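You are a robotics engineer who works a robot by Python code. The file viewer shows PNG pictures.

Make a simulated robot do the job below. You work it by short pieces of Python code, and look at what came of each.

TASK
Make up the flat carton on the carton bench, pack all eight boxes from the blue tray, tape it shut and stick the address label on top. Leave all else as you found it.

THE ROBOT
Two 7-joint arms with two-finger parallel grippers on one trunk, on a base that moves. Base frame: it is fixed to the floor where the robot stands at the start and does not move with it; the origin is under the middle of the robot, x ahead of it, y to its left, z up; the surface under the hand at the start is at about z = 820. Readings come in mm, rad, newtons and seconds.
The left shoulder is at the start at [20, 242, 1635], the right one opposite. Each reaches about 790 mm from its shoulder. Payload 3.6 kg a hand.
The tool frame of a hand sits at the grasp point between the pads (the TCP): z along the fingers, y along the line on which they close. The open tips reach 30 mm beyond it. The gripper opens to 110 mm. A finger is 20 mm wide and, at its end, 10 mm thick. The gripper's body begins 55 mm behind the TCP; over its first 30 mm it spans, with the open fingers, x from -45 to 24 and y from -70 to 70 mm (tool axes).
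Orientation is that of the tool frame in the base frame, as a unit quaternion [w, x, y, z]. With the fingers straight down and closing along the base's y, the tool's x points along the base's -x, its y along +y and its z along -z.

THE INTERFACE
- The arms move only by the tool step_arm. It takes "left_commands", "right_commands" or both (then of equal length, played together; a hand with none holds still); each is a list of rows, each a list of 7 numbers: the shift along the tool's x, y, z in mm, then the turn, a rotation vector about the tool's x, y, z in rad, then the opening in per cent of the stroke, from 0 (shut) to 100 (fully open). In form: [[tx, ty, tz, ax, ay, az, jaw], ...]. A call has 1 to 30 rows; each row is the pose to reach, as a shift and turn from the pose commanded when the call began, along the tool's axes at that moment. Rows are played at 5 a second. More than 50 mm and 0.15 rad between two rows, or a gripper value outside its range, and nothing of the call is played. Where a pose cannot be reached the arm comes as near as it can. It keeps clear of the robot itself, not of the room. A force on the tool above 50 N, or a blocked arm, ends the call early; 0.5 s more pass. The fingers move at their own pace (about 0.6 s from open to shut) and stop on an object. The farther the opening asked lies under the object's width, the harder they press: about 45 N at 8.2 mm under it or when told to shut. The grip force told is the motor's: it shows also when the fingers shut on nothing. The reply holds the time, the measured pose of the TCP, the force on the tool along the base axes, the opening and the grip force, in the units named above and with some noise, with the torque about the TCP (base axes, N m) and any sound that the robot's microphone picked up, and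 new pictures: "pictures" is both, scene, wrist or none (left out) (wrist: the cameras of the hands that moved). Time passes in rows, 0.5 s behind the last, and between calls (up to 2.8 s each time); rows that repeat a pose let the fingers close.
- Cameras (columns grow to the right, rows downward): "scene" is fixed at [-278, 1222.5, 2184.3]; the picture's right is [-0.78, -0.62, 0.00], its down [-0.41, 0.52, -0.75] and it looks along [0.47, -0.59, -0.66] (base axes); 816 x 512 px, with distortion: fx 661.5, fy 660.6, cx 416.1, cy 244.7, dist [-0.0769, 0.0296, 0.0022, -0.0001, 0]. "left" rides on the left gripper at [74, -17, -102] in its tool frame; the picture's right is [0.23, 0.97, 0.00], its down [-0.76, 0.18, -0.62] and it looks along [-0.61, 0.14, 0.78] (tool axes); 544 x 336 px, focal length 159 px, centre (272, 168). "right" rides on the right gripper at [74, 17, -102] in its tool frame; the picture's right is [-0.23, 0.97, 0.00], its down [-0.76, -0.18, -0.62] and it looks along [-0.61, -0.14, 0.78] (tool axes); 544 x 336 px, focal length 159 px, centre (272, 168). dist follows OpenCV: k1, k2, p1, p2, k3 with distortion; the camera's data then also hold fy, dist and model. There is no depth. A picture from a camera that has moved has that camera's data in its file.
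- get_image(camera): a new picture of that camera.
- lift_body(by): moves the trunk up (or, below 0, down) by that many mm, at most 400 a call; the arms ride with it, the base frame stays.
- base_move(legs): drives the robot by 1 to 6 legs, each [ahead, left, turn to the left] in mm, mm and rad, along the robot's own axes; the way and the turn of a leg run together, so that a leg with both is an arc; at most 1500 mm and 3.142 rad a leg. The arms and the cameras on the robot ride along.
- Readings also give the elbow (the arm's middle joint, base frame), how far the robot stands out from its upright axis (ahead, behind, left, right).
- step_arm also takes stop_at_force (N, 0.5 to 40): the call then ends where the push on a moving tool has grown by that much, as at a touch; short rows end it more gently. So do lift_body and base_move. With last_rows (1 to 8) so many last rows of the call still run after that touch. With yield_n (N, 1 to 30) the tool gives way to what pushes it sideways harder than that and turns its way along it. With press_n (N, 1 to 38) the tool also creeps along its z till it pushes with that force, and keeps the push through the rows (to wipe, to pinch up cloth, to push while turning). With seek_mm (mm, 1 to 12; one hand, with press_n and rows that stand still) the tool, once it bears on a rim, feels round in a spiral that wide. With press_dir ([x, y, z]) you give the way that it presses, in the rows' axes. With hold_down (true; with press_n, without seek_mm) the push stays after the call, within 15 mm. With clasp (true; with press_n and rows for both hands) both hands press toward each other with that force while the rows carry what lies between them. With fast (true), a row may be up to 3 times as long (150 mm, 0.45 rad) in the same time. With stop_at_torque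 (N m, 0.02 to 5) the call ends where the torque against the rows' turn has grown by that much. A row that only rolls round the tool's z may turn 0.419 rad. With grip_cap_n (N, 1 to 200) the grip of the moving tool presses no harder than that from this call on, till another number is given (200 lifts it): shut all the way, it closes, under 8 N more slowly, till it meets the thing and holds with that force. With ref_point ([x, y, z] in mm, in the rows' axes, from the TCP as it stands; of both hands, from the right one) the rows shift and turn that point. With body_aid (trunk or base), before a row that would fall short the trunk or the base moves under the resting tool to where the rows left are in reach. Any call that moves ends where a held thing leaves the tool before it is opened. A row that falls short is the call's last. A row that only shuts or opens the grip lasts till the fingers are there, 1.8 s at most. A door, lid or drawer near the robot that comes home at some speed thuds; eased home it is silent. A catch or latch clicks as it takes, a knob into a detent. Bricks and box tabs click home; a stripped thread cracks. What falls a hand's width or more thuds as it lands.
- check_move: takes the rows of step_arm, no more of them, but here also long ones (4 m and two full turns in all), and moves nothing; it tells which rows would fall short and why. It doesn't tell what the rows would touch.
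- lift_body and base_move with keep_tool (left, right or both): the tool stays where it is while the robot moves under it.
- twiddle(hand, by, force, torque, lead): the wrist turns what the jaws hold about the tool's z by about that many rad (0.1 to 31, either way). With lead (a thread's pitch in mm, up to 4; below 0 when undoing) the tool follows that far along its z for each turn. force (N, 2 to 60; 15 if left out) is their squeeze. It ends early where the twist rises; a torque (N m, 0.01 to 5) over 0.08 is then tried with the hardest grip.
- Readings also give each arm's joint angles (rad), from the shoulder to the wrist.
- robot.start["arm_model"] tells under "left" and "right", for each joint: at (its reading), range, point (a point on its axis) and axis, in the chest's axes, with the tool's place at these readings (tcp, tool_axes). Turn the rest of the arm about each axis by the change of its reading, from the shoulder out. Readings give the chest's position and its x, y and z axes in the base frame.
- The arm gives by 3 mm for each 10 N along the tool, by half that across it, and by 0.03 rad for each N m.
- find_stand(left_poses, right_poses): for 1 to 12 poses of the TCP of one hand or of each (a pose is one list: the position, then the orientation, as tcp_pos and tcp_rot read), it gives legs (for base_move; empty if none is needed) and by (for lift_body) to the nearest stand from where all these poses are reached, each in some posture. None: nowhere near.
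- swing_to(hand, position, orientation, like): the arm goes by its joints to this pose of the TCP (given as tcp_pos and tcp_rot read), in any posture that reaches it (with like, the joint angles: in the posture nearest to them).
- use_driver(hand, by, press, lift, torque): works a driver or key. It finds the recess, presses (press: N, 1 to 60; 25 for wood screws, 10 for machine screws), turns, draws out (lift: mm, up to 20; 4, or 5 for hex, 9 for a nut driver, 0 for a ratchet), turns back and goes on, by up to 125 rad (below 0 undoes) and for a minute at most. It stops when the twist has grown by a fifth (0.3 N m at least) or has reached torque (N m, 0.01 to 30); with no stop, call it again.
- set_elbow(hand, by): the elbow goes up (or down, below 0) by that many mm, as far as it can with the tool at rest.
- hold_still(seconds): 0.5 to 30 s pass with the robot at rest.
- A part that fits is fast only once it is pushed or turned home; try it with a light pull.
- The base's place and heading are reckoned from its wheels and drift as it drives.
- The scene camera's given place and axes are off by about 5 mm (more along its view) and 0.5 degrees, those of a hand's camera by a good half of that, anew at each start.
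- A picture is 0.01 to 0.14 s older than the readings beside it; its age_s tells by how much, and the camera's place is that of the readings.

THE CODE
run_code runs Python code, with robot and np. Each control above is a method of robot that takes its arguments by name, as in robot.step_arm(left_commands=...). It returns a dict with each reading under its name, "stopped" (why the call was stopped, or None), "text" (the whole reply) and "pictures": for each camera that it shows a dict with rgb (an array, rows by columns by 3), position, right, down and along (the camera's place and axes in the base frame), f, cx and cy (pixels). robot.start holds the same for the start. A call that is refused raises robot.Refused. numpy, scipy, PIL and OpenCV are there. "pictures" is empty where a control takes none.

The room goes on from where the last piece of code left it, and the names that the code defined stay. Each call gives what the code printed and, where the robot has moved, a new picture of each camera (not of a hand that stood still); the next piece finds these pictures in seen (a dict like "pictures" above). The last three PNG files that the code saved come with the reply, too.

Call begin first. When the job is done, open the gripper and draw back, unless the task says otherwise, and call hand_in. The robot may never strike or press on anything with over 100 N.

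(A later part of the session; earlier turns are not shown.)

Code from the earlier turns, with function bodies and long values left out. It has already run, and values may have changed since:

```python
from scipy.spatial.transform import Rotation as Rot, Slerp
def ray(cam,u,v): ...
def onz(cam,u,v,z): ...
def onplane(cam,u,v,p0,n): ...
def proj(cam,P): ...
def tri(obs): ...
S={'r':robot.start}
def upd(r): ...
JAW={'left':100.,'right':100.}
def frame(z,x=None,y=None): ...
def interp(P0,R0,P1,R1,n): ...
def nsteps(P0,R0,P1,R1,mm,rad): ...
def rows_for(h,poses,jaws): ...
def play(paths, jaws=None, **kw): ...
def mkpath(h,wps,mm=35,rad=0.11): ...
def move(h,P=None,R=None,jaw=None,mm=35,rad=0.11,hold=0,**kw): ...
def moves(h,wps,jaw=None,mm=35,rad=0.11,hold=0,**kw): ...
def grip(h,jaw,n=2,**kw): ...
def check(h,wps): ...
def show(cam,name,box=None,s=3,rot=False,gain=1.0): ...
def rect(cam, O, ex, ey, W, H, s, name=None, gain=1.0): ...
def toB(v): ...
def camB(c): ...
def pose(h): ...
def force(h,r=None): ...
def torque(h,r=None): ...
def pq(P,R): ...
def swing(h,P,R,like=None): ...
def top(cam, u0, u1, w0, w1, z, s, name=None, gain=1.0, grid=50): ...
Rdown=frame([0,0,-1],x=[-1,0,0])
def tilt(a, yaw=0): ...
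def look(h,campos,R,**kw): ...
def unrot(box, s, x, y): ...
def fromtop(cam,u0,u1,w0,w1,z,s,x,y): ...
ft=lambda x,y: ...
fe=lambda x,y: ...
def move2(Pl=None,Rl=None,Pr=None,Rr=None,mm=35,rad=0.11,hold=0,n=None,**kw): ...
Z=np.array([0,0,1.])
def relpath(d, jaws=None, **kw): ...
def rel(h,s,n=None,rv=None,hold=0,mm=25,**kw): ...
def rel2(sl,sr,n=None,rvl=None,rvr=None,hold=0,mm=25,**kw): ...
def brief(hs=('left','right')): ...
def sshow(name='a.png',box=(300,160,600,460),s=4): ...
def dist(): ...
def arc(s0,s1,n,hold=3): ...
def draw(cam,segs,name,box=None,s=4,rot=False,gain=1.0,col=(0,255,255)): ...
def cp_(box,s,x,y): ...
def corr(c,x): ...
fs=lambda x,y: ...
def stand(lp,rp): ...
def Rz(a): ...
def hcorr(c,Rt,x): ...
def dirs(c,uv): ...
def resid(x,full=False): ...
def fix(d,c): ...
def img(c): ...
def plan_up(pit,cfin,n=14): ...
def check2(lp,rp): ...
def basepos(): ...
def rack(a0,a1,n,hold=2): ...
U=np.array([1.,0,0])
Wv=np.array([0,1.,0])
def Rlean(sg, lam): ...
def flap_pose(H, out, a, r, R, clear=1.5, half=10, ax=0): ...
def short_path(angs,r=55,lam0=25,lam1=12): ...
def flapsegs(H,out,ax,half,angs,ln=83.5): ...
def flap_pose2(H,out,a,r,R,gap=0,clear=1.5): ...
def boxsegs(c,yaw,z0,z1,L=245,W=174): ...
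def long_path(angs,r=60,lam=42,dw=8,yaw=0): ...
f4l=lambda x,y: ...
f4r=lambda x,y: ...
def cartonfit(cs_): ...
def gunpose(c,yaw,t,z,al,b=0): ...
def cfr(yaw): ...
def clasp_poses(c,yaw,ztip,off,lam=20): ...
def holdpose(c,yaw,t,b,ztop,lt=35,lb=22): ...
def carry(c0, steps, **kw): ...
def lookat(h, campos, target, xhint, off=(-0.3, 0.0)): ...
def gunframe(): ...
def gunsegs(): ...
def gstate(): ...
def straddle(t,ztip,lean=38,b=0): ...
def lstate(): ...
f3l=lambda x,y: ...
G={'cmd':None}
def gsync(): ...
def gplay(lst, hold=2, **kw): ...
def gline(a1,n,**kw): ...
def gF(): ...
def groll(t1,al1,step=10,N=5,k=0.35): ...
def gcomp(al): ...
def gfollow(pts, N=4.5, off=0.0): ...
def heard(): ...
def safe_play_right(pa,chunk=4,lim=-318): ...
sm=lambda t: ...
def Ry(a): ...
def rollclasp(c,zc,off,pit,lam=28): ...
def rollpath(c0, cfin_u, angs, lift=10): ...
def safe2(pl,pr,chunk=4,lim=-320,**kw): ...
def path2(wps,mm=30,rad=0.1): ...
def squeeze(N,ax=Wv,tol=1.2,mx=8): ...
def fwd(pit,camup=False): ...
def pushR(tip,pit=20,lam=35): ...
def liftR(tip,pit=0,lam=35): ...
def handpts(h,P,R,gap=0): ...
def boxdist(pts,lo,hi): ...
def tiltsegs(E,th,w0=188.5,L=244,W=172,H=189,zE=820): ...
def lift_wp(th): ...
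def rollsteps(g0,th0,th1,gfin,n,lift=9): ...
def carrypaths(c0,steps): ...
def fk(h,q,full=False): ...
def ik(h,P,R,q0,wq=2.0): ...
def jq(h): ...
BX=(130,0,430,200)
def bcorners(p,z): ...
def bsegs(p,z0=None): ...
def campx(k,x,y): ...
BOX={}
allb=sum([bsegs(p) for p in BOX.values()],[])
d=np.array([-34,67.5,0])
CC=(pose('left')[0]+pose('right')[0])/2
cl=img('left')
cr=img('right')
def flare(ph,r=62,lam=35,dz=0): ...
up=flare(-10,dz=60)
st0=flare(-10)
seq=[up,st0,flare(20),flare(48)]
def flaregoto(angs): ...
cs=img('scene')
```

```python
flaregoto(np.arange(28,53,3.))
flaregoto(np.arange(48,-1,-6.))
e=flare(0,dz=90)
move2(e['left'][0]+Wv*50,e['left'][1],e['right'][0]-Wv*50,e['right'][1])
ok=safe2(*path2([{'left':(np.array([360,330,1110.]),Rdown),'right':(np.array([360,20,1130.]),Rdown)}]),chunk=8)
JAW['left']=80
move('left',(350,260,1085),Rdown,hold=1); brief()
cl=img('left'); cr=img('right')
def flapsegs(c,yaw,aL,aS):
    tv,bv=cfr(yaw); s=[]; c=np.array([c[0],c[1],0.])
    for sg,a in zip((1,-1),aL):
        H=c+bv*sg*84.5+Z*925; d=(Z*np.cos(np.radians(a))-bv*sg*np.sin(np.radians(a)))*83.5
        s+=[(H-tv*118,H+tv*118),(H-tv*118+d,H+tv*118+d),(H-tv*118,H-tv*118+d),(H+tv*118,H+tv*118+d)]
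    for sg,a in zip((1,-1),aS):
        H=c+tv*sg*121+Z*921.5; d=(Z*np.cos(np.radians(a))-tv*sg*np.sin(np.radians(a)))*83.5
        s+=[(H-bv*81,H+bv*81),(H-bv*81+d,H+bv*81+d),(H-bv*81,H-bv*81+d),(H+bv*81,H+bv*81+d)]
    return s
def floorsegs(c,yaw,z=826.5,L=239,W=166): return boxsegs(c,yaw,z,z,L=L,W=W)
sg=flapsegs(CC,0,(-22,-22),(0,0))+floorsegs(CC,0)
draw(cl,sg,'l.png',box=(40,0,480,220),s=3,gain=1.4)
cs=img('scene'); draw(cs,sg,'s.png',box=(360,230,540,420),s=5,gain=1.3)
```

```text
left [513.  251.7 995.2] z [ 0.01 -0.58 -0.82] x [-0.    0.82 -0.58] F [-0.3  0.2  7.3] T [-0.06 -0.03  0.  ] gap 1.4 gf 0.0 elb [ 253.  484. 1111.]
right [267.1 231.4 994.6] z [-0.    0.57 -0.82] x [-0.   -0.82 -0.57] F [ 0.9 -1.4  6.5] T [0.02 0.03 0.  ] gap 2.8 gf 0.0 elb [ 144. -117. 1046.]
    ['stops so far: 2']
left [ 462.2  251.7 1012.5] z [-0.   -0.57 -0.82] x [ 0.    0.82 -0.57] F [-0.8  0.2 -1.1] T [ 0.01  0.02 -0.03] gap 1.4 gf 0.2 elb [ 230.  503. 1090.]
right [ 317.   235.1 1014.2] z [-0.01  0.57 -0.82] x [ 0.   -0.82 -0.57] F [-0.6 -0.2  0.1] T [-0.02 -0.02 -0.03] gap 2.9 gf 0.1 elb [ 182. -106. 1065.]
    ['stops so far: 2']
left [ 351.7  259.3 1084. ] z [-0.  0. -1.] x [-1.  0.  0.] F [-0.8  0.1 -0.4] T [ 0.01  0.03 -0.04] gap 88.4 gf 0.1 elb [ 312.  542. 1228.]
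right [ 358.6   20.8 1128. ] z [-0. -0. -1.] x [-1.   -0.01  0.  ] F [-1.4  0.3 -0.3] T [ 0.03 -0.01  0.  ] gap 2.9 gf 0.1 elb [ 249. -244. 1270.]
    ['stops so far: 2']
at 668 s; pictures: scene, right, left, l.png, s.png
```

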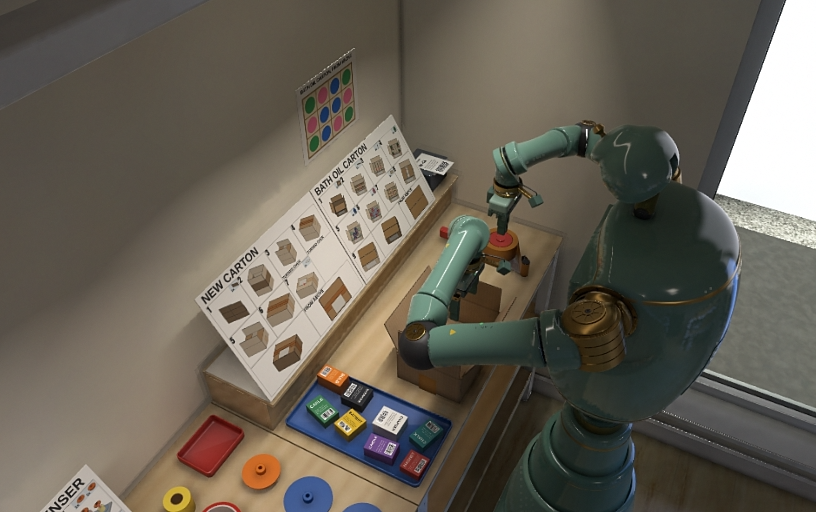

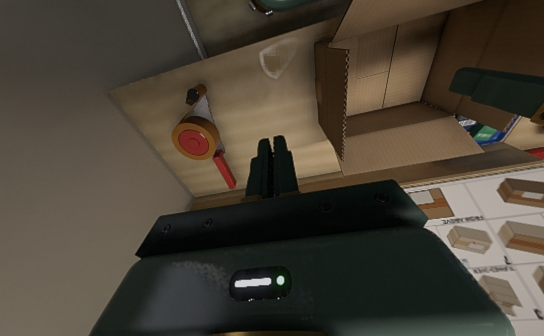

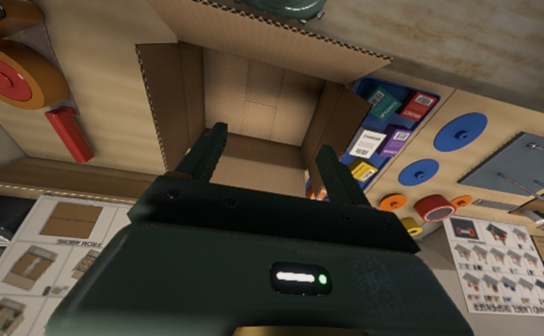

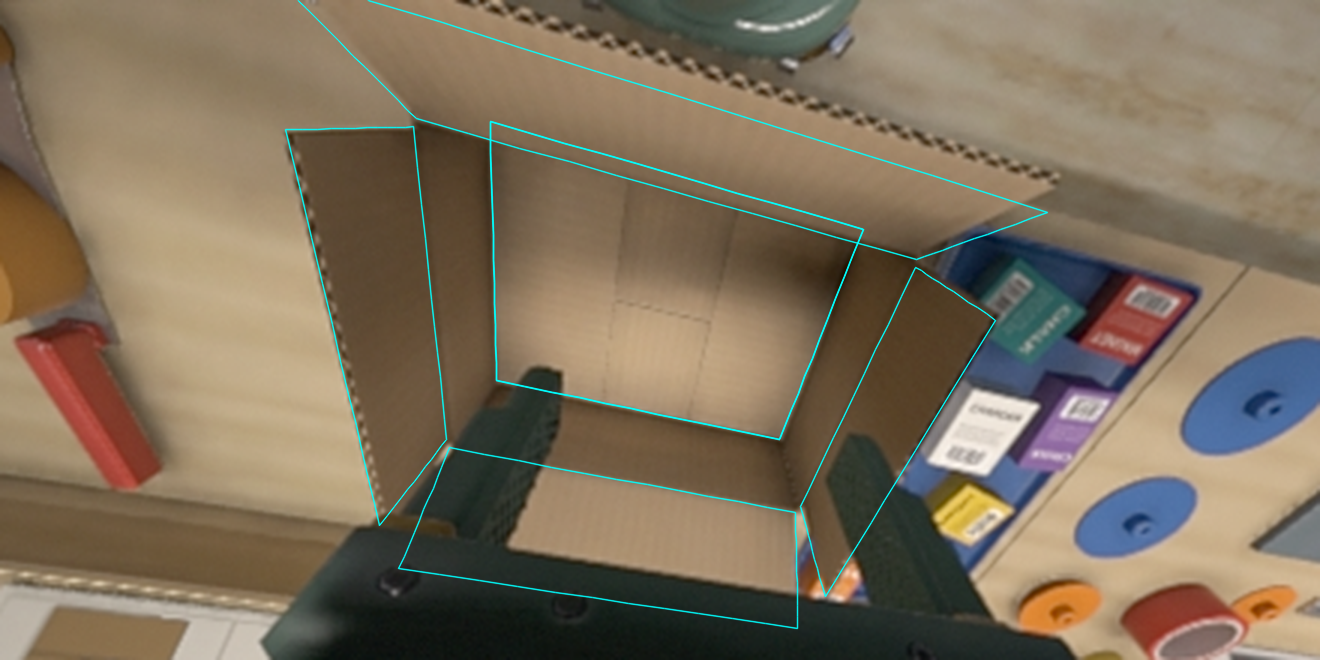

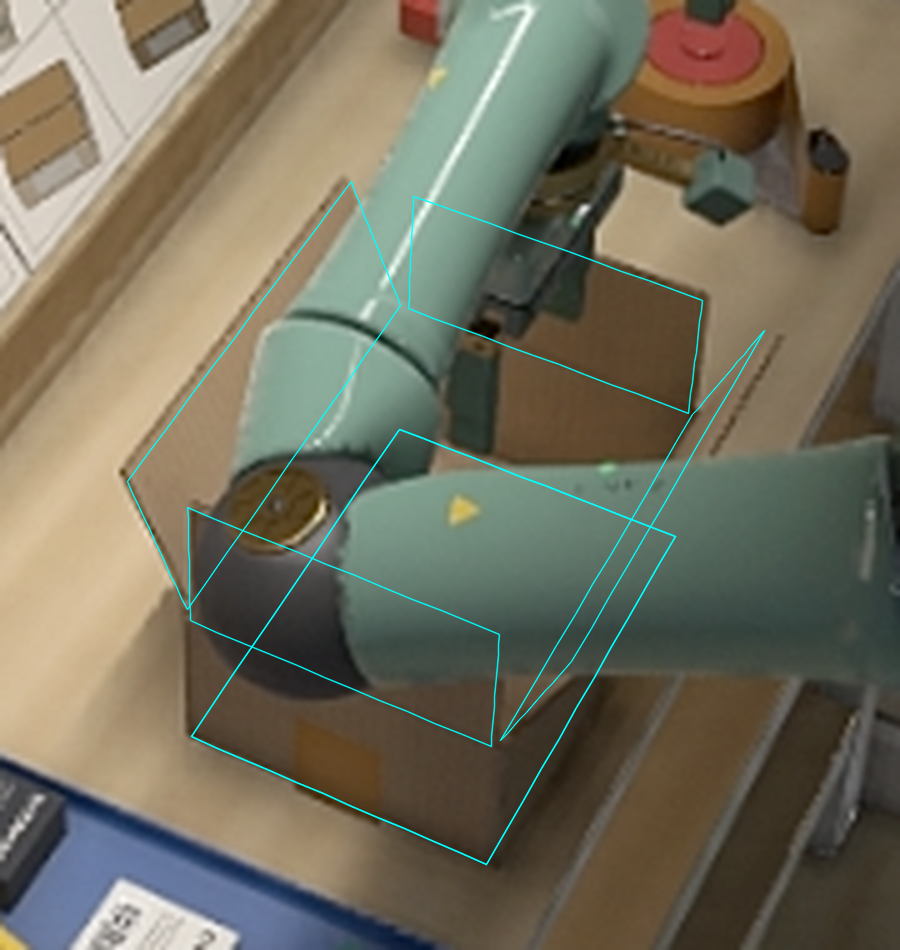

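```python
JAW['left']=100
move('left',(370,500,1080),Rdown)
VW2=[]
for cp_pos in [(290,510,1045),(475,505,1045)]:
    look('left',cp_pos,Rdown); VW2.append(img('left'))
for i in (0,1): draw(VW2[i],allb,f'v{i}.png',box=BX,s=4)
JAW['left']=2
moves('left',[((460,457,940),Rdown),((460,457,870),Rdown)],hold=1)
r=move('left',(460,457,845),Rdown,mm=2,stop_at_force=2.5); brief('left')
print('tip z',pose('left')[0][2]-30)
move('left',(450,480,940),Rdown); print(jq('left'))
```

```text
STOPPED: stopped in row 10 (left hand): the force on the tool changed by as much as was asked; the commanded pose now lies on the row's line, as far along as the tool got
left [461.7 458.  853.1] z [-0.  0. -1.] x [-1.   -0.01  0.  ] F [-1.7  0.9  2.5] T [-0.03  0.02  0.01] gap 3.8 gf 0.1 elb [ 222.  596. 1124.]
    ['stops so far: 2']
tip z 823.1
[ 0.817  0.728 -1.026  1.581  1.58  -1.845  1.279]
at 679 s; pictures: scene, left, v0.png, v1.png
```

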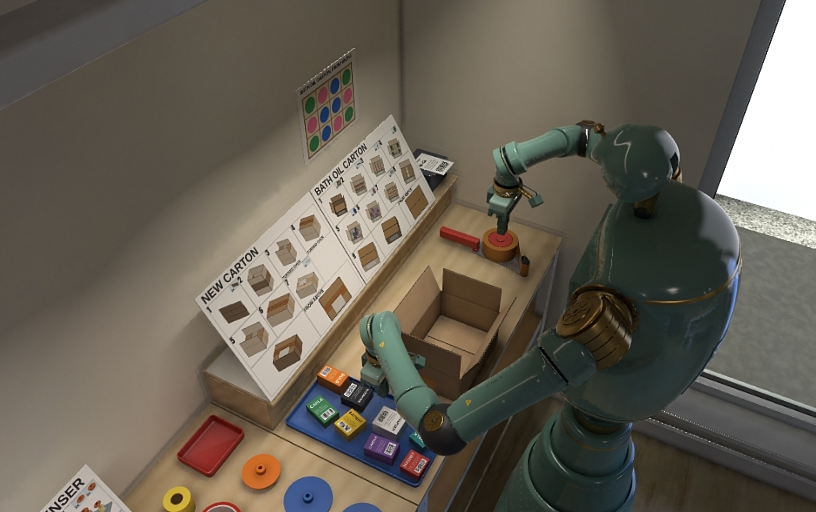

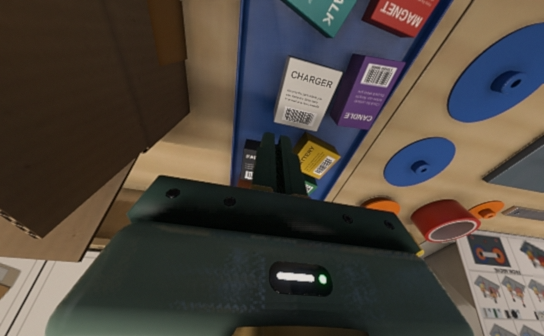

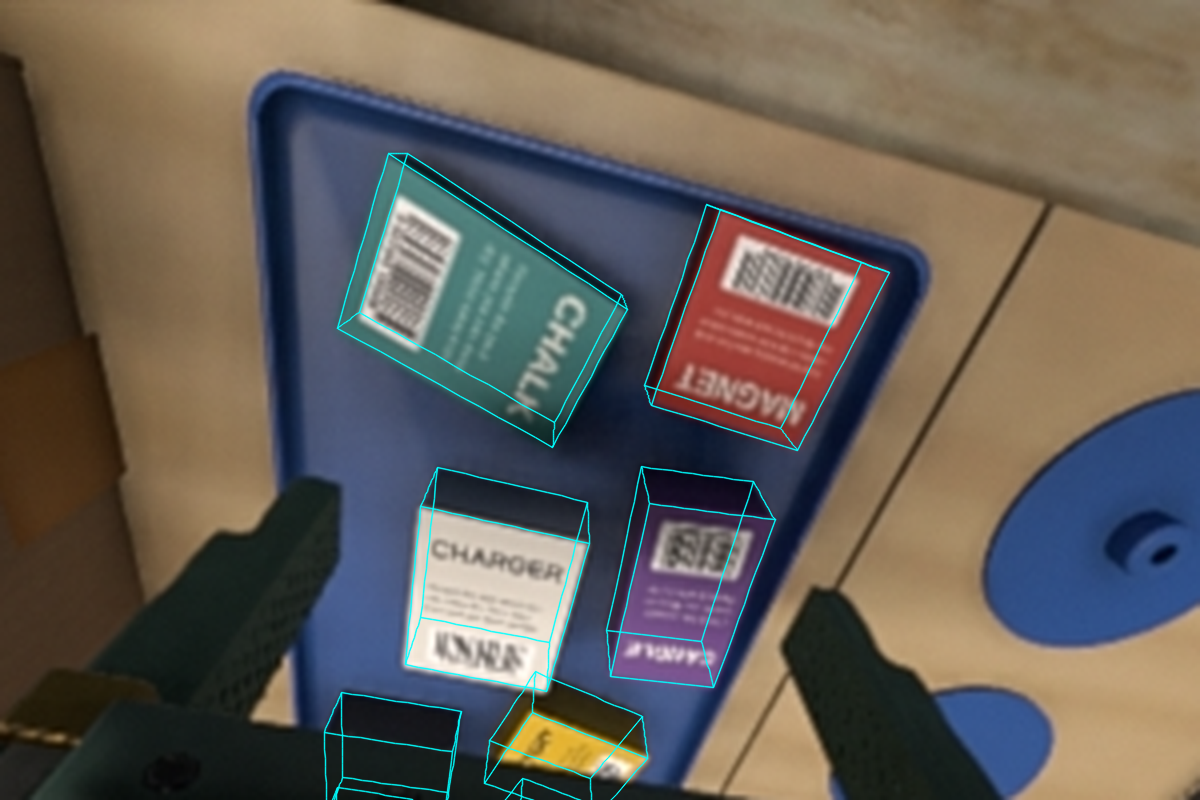

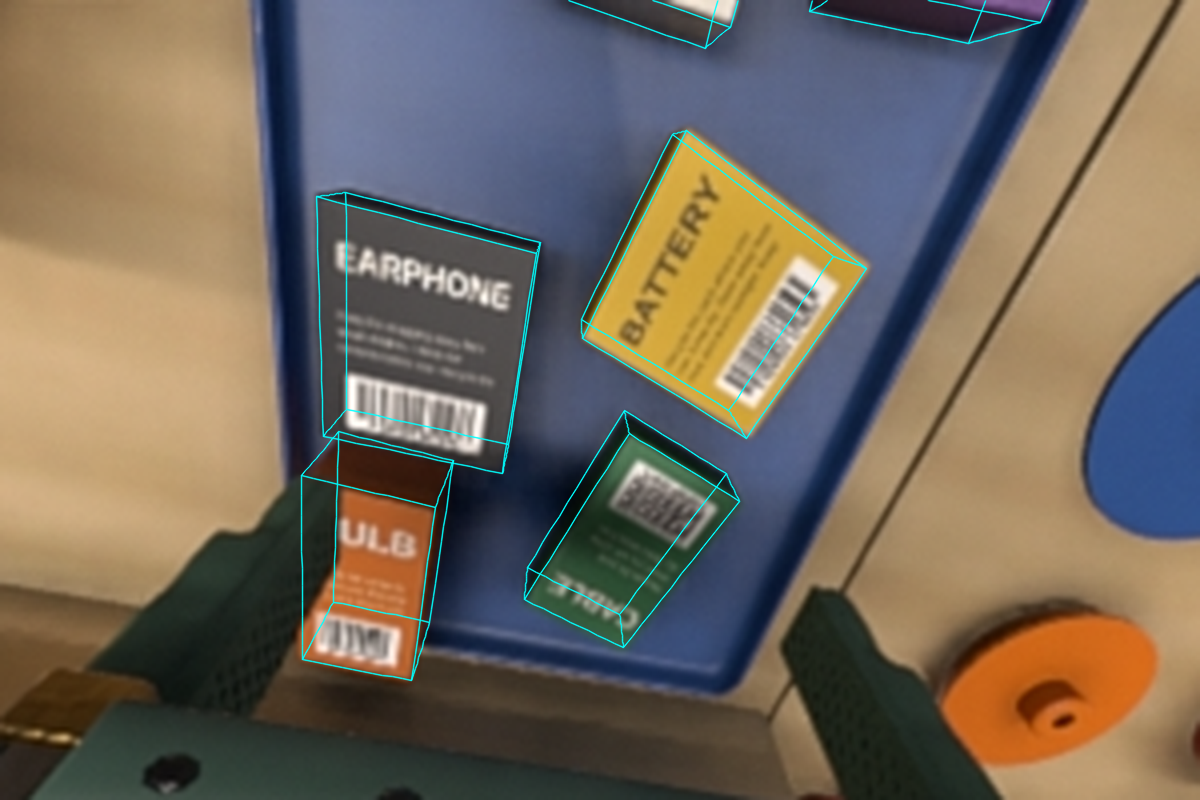

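```python
ZT=823.0; ZF=826.5
for p in BOX.values(): p[6]=ZT
def pickpose(nm,off=0,turn=0,tipz=None,pit=0):
    p=BOX[nm]; R=Rz(p[2]+np.radians(turn))@Rdown@Rot.from_euler('y',-np.radians(pit)).as_matrix()
    R0=Rz(p[2]+np.radians(turn))@Rdown
    tipz=ZT+7 if tipz is None else tipz
    tip=np.array([p[0],p[1],tipz])+R0[:,0]*off
    return tip-30*R[:,2],R
def settle(h,P,R,**kw):
    if np.linalg.norm(pose(h)[0]-P)>1.2: return move(h,P,R,hold=1,**kw)
def hover(nm,off=0,turn=0,extra=13,tipz=None,pit=0,via=None,W=None):
    P,R=pickpose(nm,off,turn,tipz,pit); W=W or BOX[nm][4]
    JAW['left']=(W+extra)/1.1
    top_=BOX[nm][5]; Ph=P+Z*(top_+12-(P[2]-30))
    wps=(via or [])+[(Ph+Z*45,R),(Ph,R)]
    t=check('left',wps+[(P,R)])
    if 'every' not in t: print(t); return False
    moves('left',wps,hold=1); settle('left',Ph,R); brief('left')
    c=img('left'); g=(W+extra)/2
    fs=[]
    for sg in (1,-1):
        q=[P+R@np.array([x,sg*y,30.]) for x,y in ((-10,g),(10,g),(10,g+10),(-10,g+10))]; fs+=[(q[i],q[(i+1)%4]) for i in range(4)]
    draw(c,bsegs(BOX[nm])+fs,'h.png',box=(170,30,390,190),s=5)
    return P,R
def grab(P,R,cap=15):
    r=move('left',P,R,mm=5,hold=1,stop_at_force=3); brief('left')
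    if r['stopped']: return False
    grip('left',0,n=6,grip_cap_n=cap); brief('left')
    G['zpick']=pose('left')[0][2]
    return True
tgt=hover('white',off=4)
```

```text
left [410.8 505.3 899.2] z [-0.  0. -1.] x [-1.  0.  0.] F [ 0.6 -0.2 -0.1] T [-0.01  0.02  0.02] gap 69.0 gf 0.0 elb [ 175.  666. 1151.]
    ['stops so far: 2']
at 681 s; pictures: scene, left, h.png
```

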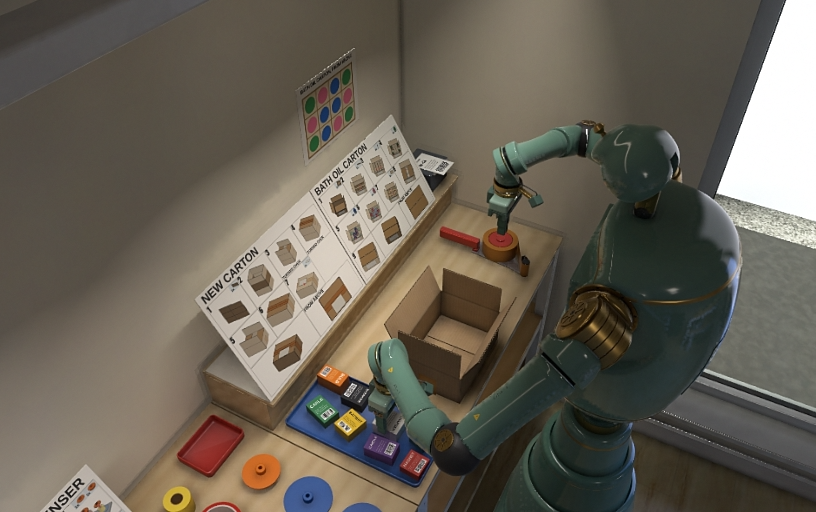

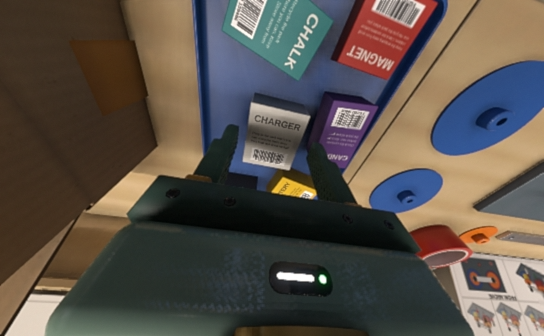

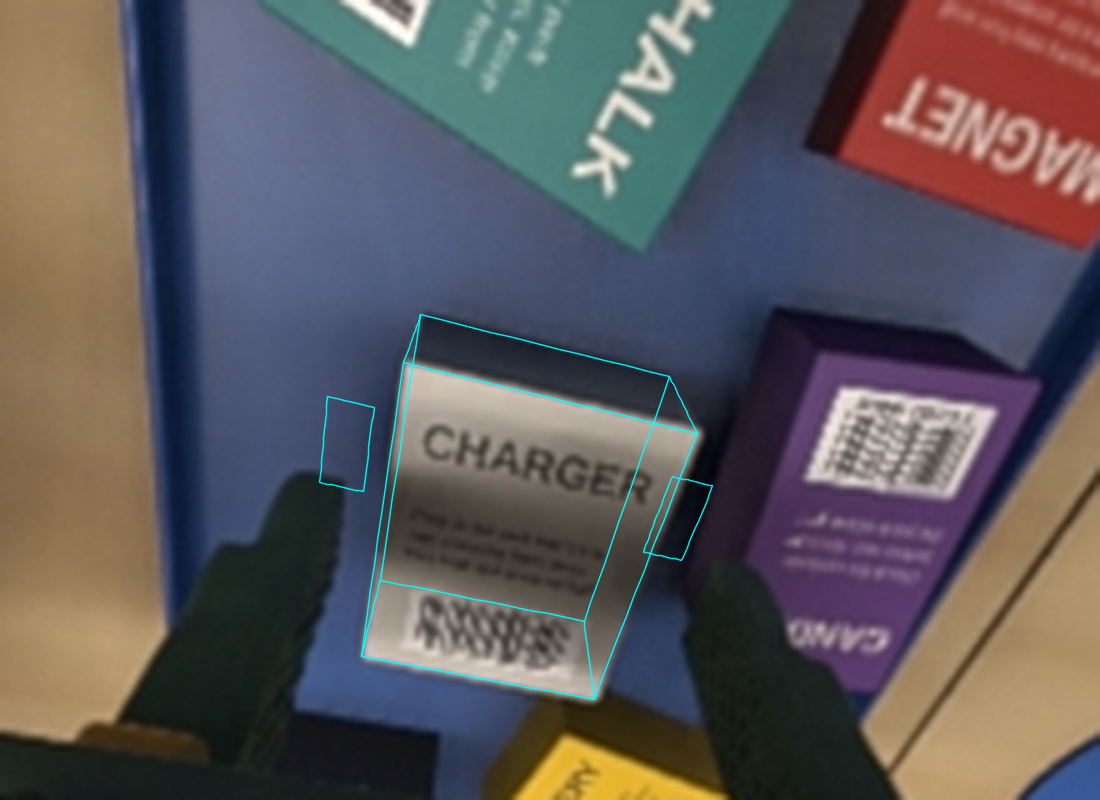

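```python
P,R=pickpose('white',4,tipz=833); JAW['left']=(55.4+10)/1.1
ok=grab(P,R)
if ok:
    rel('left',[0,0,25],n=3,hold=3); brief('left')
    c=img('left'); p=BOX['white'].copy(); p[5]+=25; p[6]+=25; draw(c,bsegs(p),'h.png',box=(170,30,390,190),s=5)
```

```text
left [412.3 503.8 863.8] z [ 0.  0. -1.] x [-1.  0. -0.] F [ 0.2  0.2 -0.1] T [-0.01 -0.01 -0.03] gap 65.6 gf 0.1 elb [ 176.  649. 1134.]
    ['stops so far: 2']
left [412.7 503.3 864.1] z [ 0.  0. -1.] x [-1.  0. -0.] F [ 0.3 -0.3  0.5] T [ 0.   -0.03 -0.01] gap 54.5 gf 12.7 elb [ 176.  649. 1134.]
    ['stops so far: 2']
left [410.3 503.1 889.4] z [ 0.  0. -1.] x [-1.  0. -0.] F [-0.3 -0.5 -1.4] T [ 0.02 -0.01  0.  ] gap 54.5 gf 13.3 elb [ 175.  659. 1144.]
    ['stops so far: 2']
at 686 s; pictures: scene, left, h.png
```

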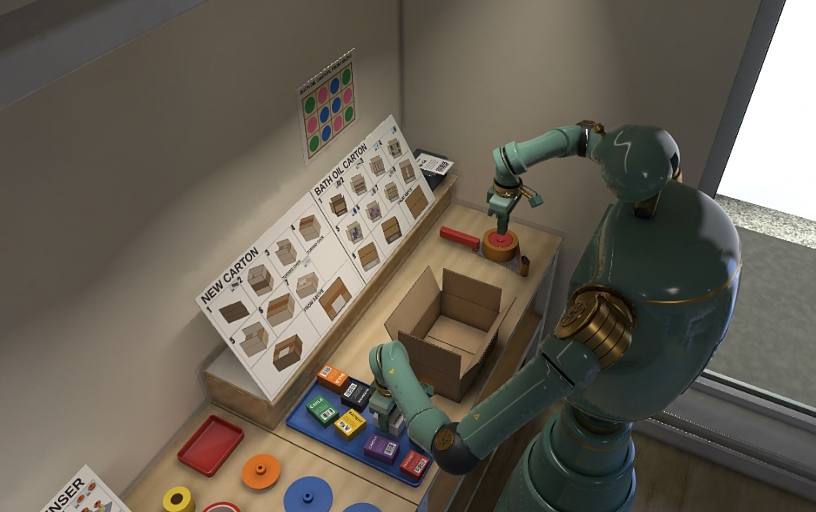

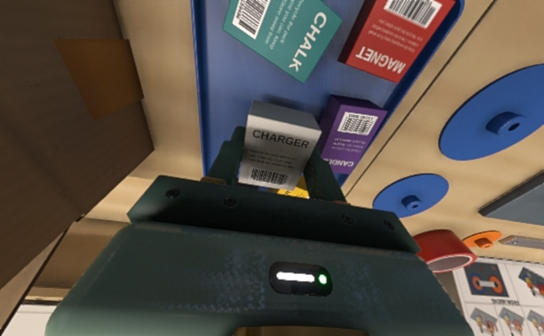

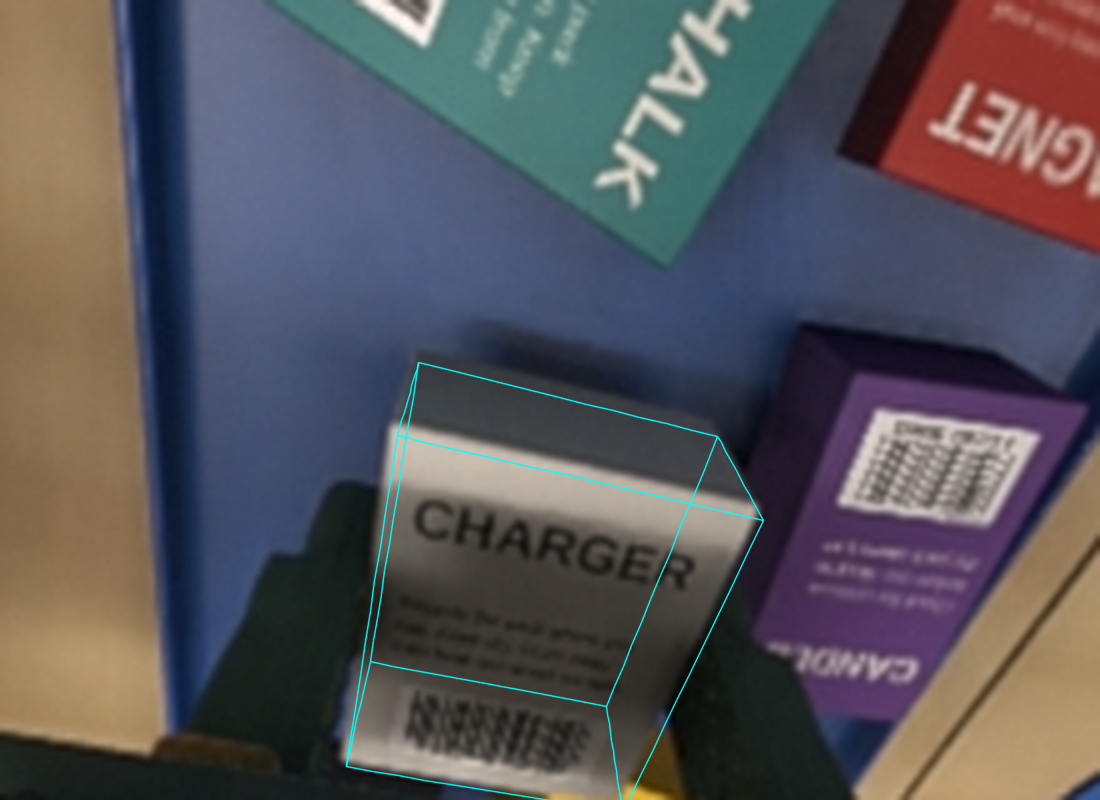

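```python
def rowpose(row,t,z,dw=50):
    R=Rdown if row>0 else Rz(np.pi)@Rdown
    return np.array([CC[0]+row*(83-dw),CC[1]+t,z]),R
def tocarton(row,t,via=None):
    P0,R0=pose('left'); P,R=rowpose(row,t,1070)
    wps=[((P0[0],P0[1],1000),R0)]+(via or [((min(P0[0],470),P0[1]-20,1070),R0)])+[(P,R)]
    tx=check('left',wps+[rowpose(row,t,868)])
    if 'every' not in tx: print(tx); return False
    moves('left',wps,hold=1); settle('left',P,R)
    move('left',*rowpose(row,t,985),mm=20,hold=1); settle('left',*rowpose(row,t,985)); brief('left')
    return True
def down(row,t,dz=5):
    z=G['zpick']+ZF-ZT+dz
    r=move('left',*rowpose(row,t,z+35),mm=10,hold=1,stop_at_force=3)
    if not r['stopped']:
        settle('left',*rowpose(row,t,z+35))
        r=move('left',*rowpose(row,t,z),mm=5,hold=1,stop_at_force=3)
    brief('left'); return not r['stopped']
if tocarton(1,36):
    c=img('left'); draw(c,flapsegs(CC,0,(-25,-29),(0,0))+floorsegs(CC,0),'l.png',box=(40,0,480,220),s=3,gain=1.4)
    down(1,36)
    sshow('s.png',(360,230,540,420),5)
```

```text
left [421.1 278.7 985.4] z [-0.  0. -1.] x [-1. -0.  0.] F [-0.3  0.1 -0.4] T [0.03 0.04 0.01] gap 54.5 gf 13.7 elb [ 283.  531. 1166.]
    ['stops so far: 2']
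left [421.5 277.3 873.1] z [-0.  0. -1.] x [-1.  0.  0.] F [-0.1  1.1 -0.7] T [ 0.01 -0.03 -0.03] gap 54.5 gf 13.2 elb [ 255.  504. 1115.]
    ['stops so far: 2']
at 698 s; pictures: scene, left, l.png, s.png
```

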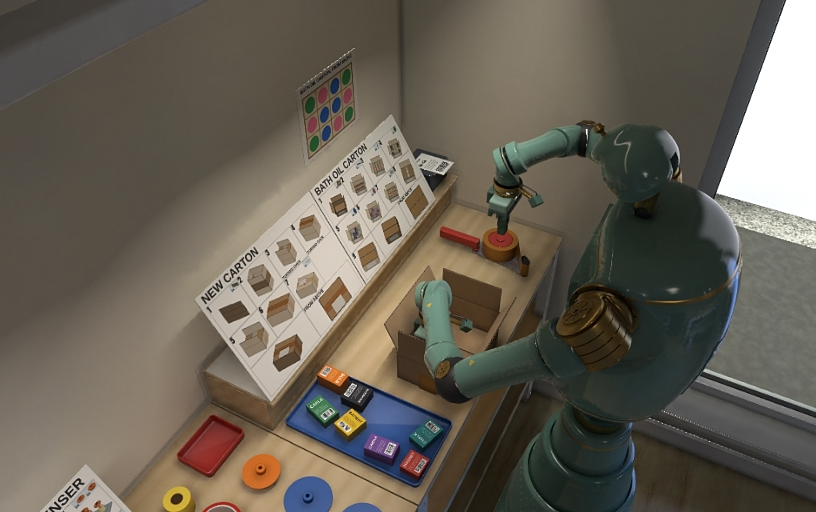

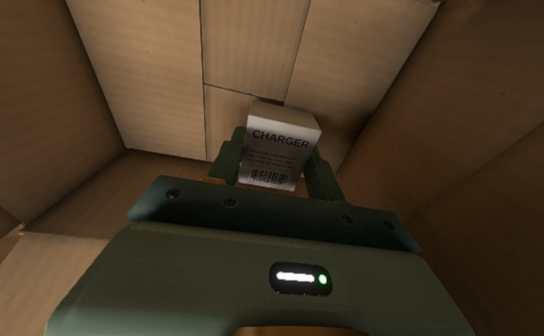

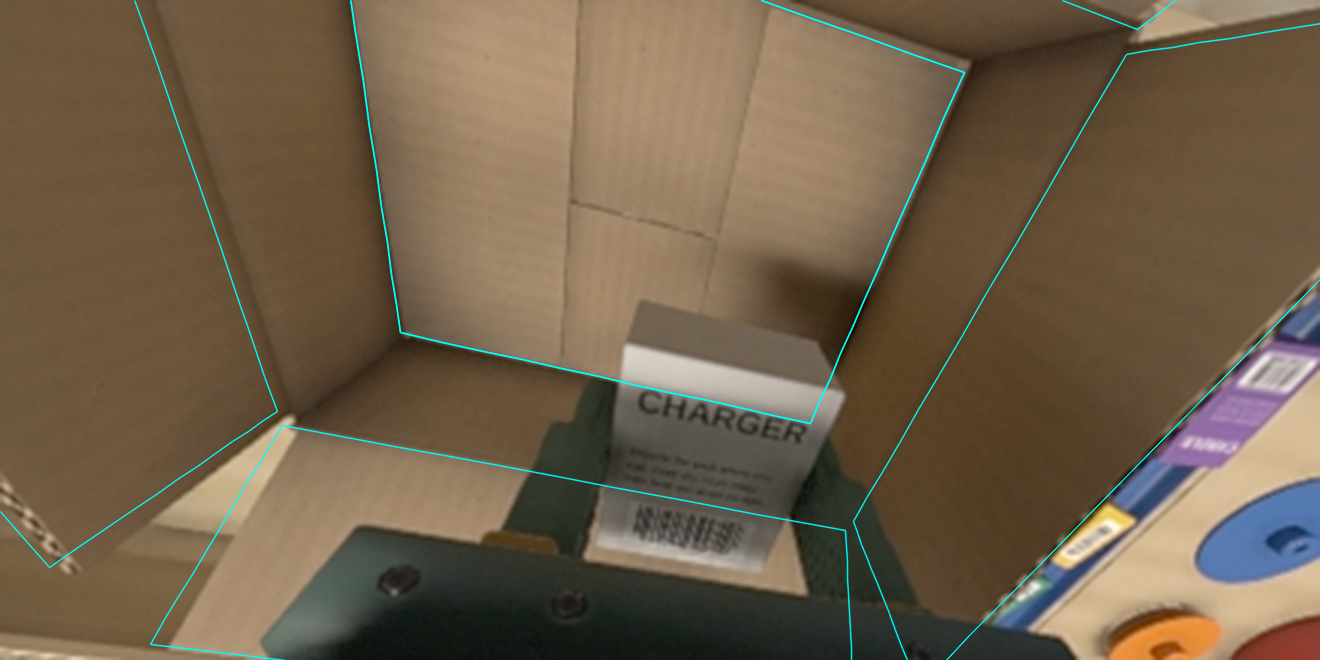

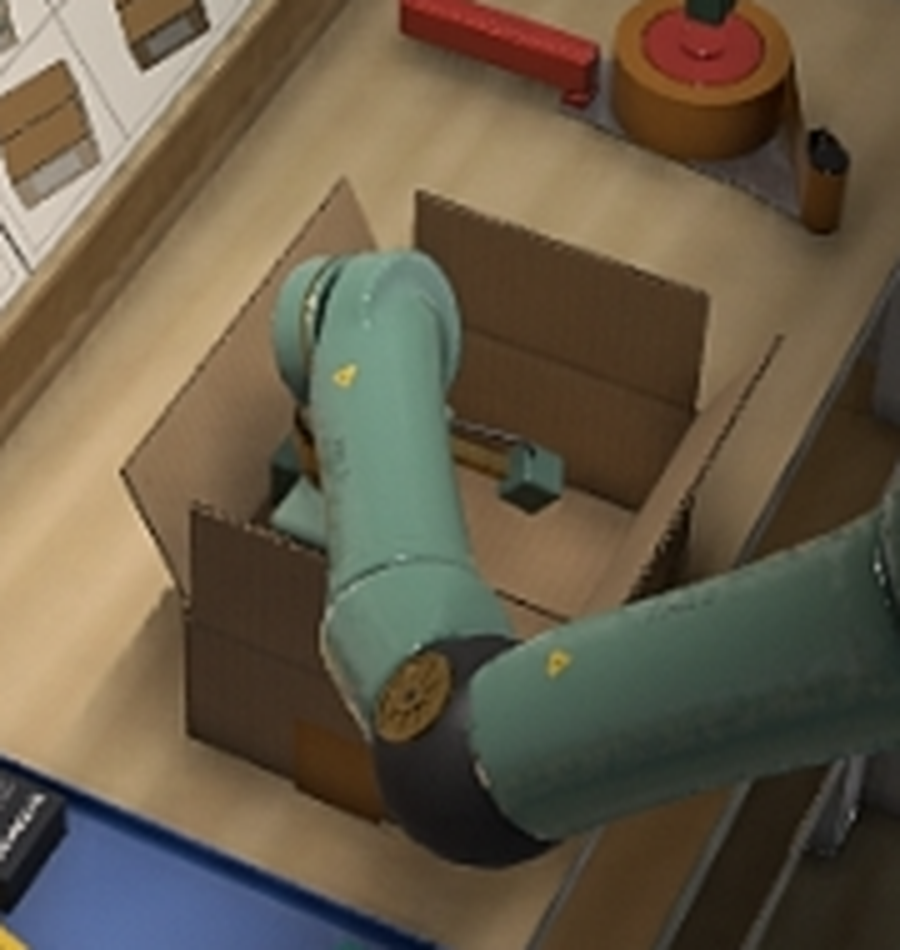

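```python
CC=np.array([390,243,0.])
def setdown(nm,row,t,up=1075):
    z=G['zpick']+ZF-ZT
    P0=pose('left')[0]
    move('left',*rowpose(row,t,z+5),mm=5,hold=1); settle('left',*rowpose(row,t,z+5))
    r=move('left',*rowpose(row,t,z-4),mm=1.5,stop_at_force=2.5); brief('left')
    g=S['r']['left_finger_gap']
    grip('left',(g+7)/1.1,n=3)
    rel('left',[0,0,45],mm=10)
    move('left',*rowpose(row,np.clip(t,-36,36),up),mm=30,hold=1); brief('left')
setdown('white',1,42)
def lookin(name='l.png',extra=[]):
    c=img('left'); top(c,CC[0]-110,CC[0]+110,CC[1]-150,CC[1]+150,850,4,name,gain=1.3,grid=50); return c
c=lookin()
```

```text
STOPPED: stopped in row 6 (left hand): the force on the tool changed by as much as was asked; the commanded pose now lies on the row's line, as far along as the tool got
left [425.  284.3 866.6] z [ 0.  0. -1.] x [-1.   -0.01  0.  ] F [ 0.2  0.5 -1.3] T [ 0.01 -0.    0.01] gap 54.5 gf 13.1 elb [ 249.  508. 1114.]
    ['stops so far: 2']
left [ 422.1  278.9 1074.8] z [ 0. -0. -1.] x [-1.  0. -0.] F [ 0.5 -0.6  0.7] T [-0.02 -0.04  0.  ] gap 61.2 gf 0.0 elb [ 309.  540. 1218.]
    ['stops so far: 2']
at 705 s; pictures: scene, left, l.png
```

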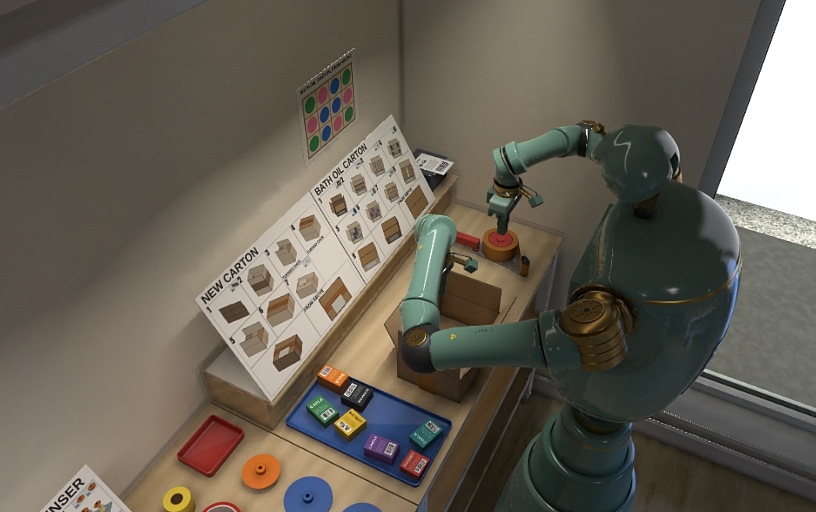

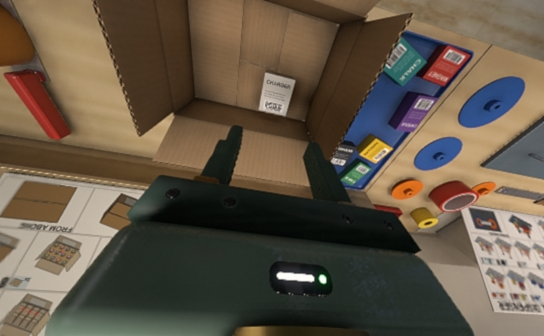

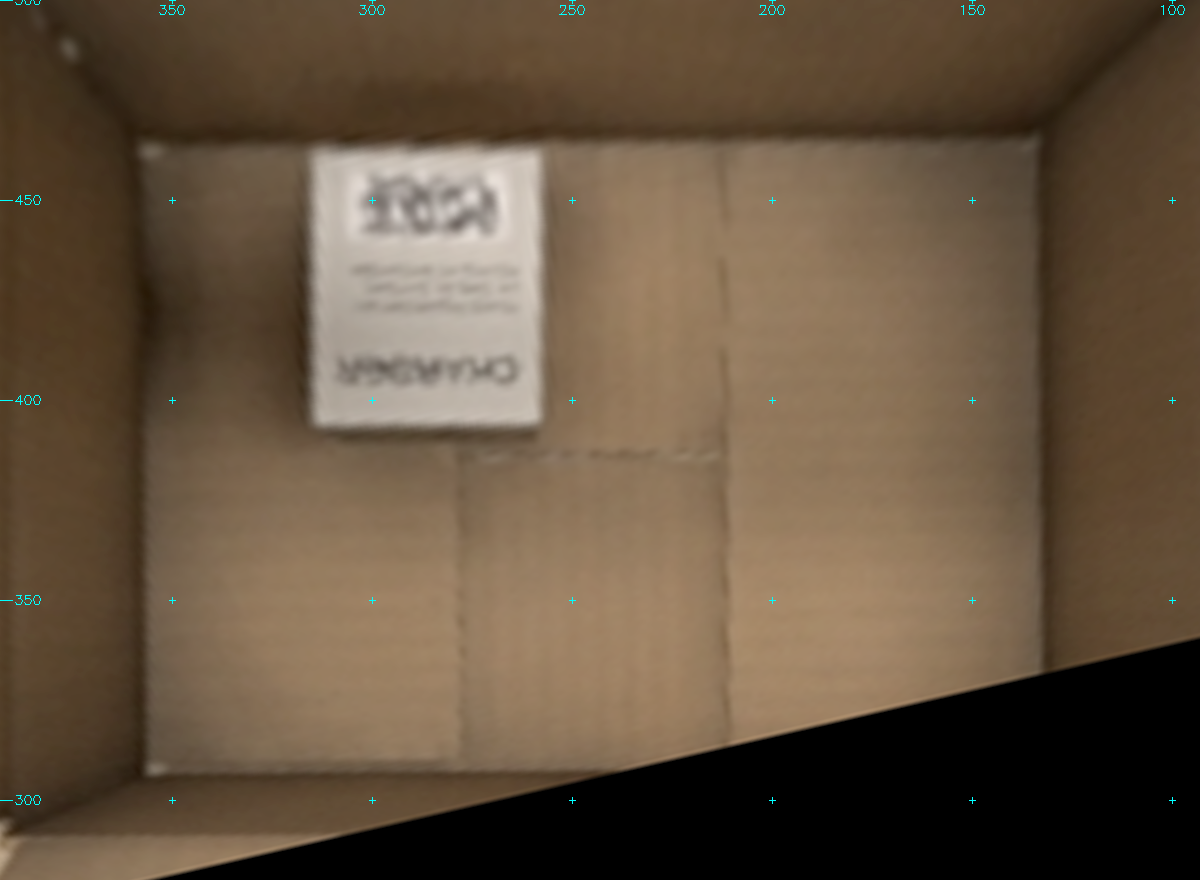

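```python
tgt=hover('yellow',off=3,extra=11,via=[((450,480,1075),Rdown),((480,540,1000),Rz(0.7)@Rdown)]); print(jq('left'))
```

```text
left [496.9 548.5 893.4] z [-0.01 -0.01 -1.  ] x [-0.26 -0.96  0.01] F [-0.7 -0.7  0.3] T [ 0.01 -0.01  0.  ] gap 61.2 gf 0.0 elb [ 229.  624. 1158.]
    ['stops so far: 2']
[ 0.866  0.654 -1.021  1.124  1.527 -1.625  2.152]
at 710 s; pictures: scene, left, h.png
```

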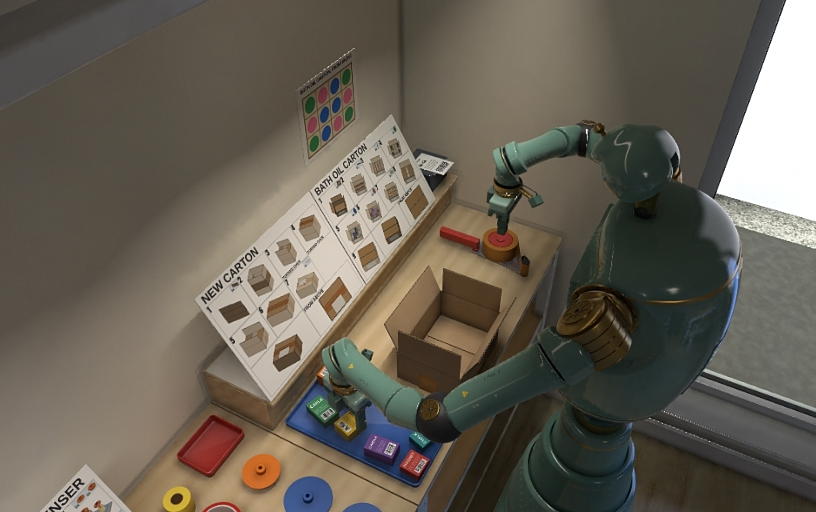

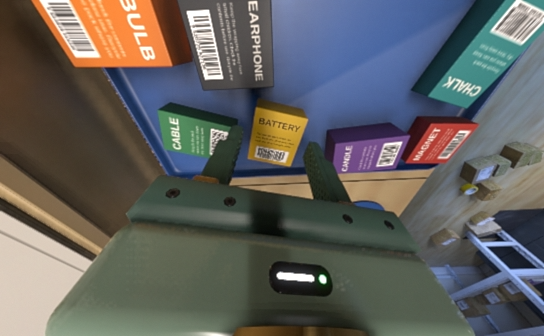

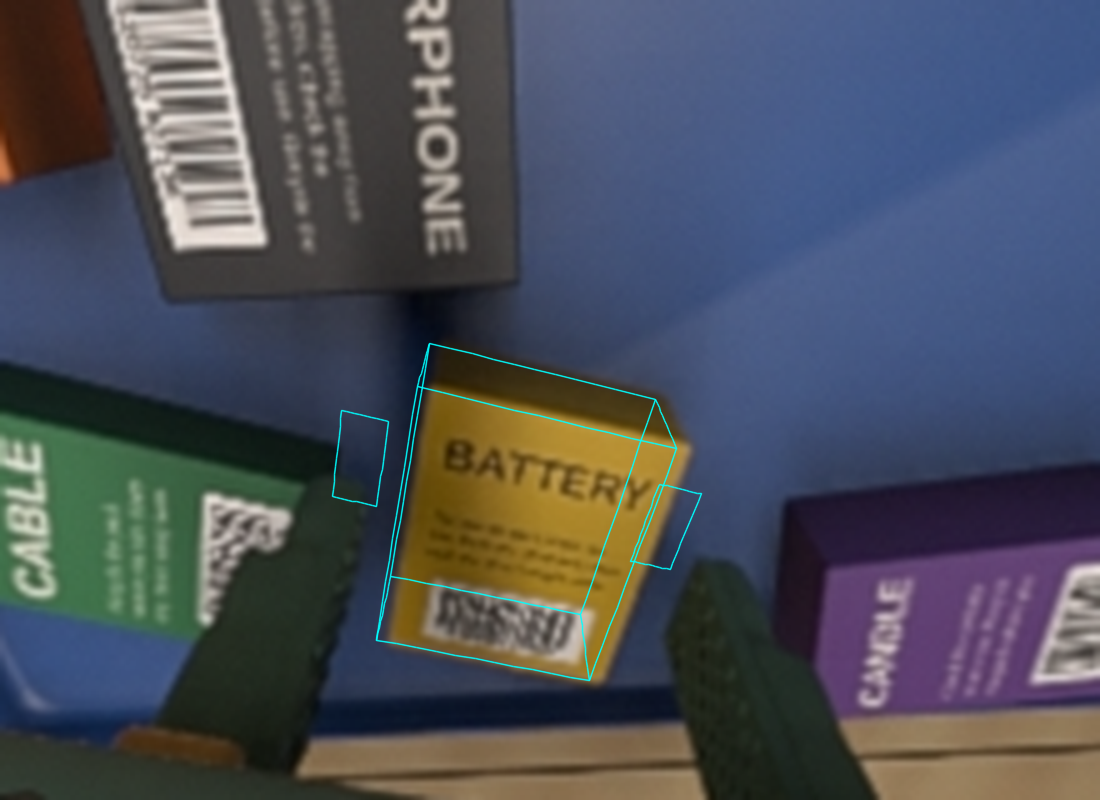

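```python
for p in BOX.values(): p[0]-=2.0
BOX['yellow'][:2]+=[-0.6,0.7]
P,R=pickpose('yellow',3)
move('left',P+Z*30,R,hold=1); settle('left',P+Z*30,R)
if grab(P,R):
    rel('left',[0,0,40],n=4)
    if tocarton(1,-32,via=[((470,500,1070),Rz(0.6)@Rdown)]):
        down(1,-32)
        c=img('left'); top(c,CC[0]-110,CC[0]+110,CC[1]-150,CC[1]+150,858,4,'l.png',gain=1.3)
```

```text
left [494.8 551.3 861.8] z [ 0.  0. -1.] x [-0.26 -0.97 -0.  ] F [ 0.  -0.9  0.2] T [ 0.02 -0.01 -0.01] gap 61.2 gf 0.0 elb [ 226.  614. 1149.]
    ['stops so far: 2']
left [494.6 551.4 861.7] z [ 0.  0. -1.] x [-0.26 -0.97 -0.  ] F [-0.5 -0.8  1.8] T [ 0.03 -0.01 -0.01] gap 49.7 gf 13.2 elb [ 230.  614. 1150.]
    ['stops so far: 2']
left [421.6 211.7 984.9] z [-0. -0. -1.] x [-1.  0.  0.] F [-0.3  0.5 -1.7] T [ 0.02 -0.05 -0.03] gap 49.7 gf 12.8 elb [ 286.  468. 1158.]
    ['stops so far: 2']
left [422.8 208.3 869.2] z [-0.  0. -1.] x [-1.   -0.01  0.  ] F [ 0.3  0.5 -1.4] T [0.   0.01 0.03] gap 49.7 gf 13.0 elb [ 255.  440. 1114.]
    ['stops so far: 2']
at 729 s; pictures: scene, left, l.png
```

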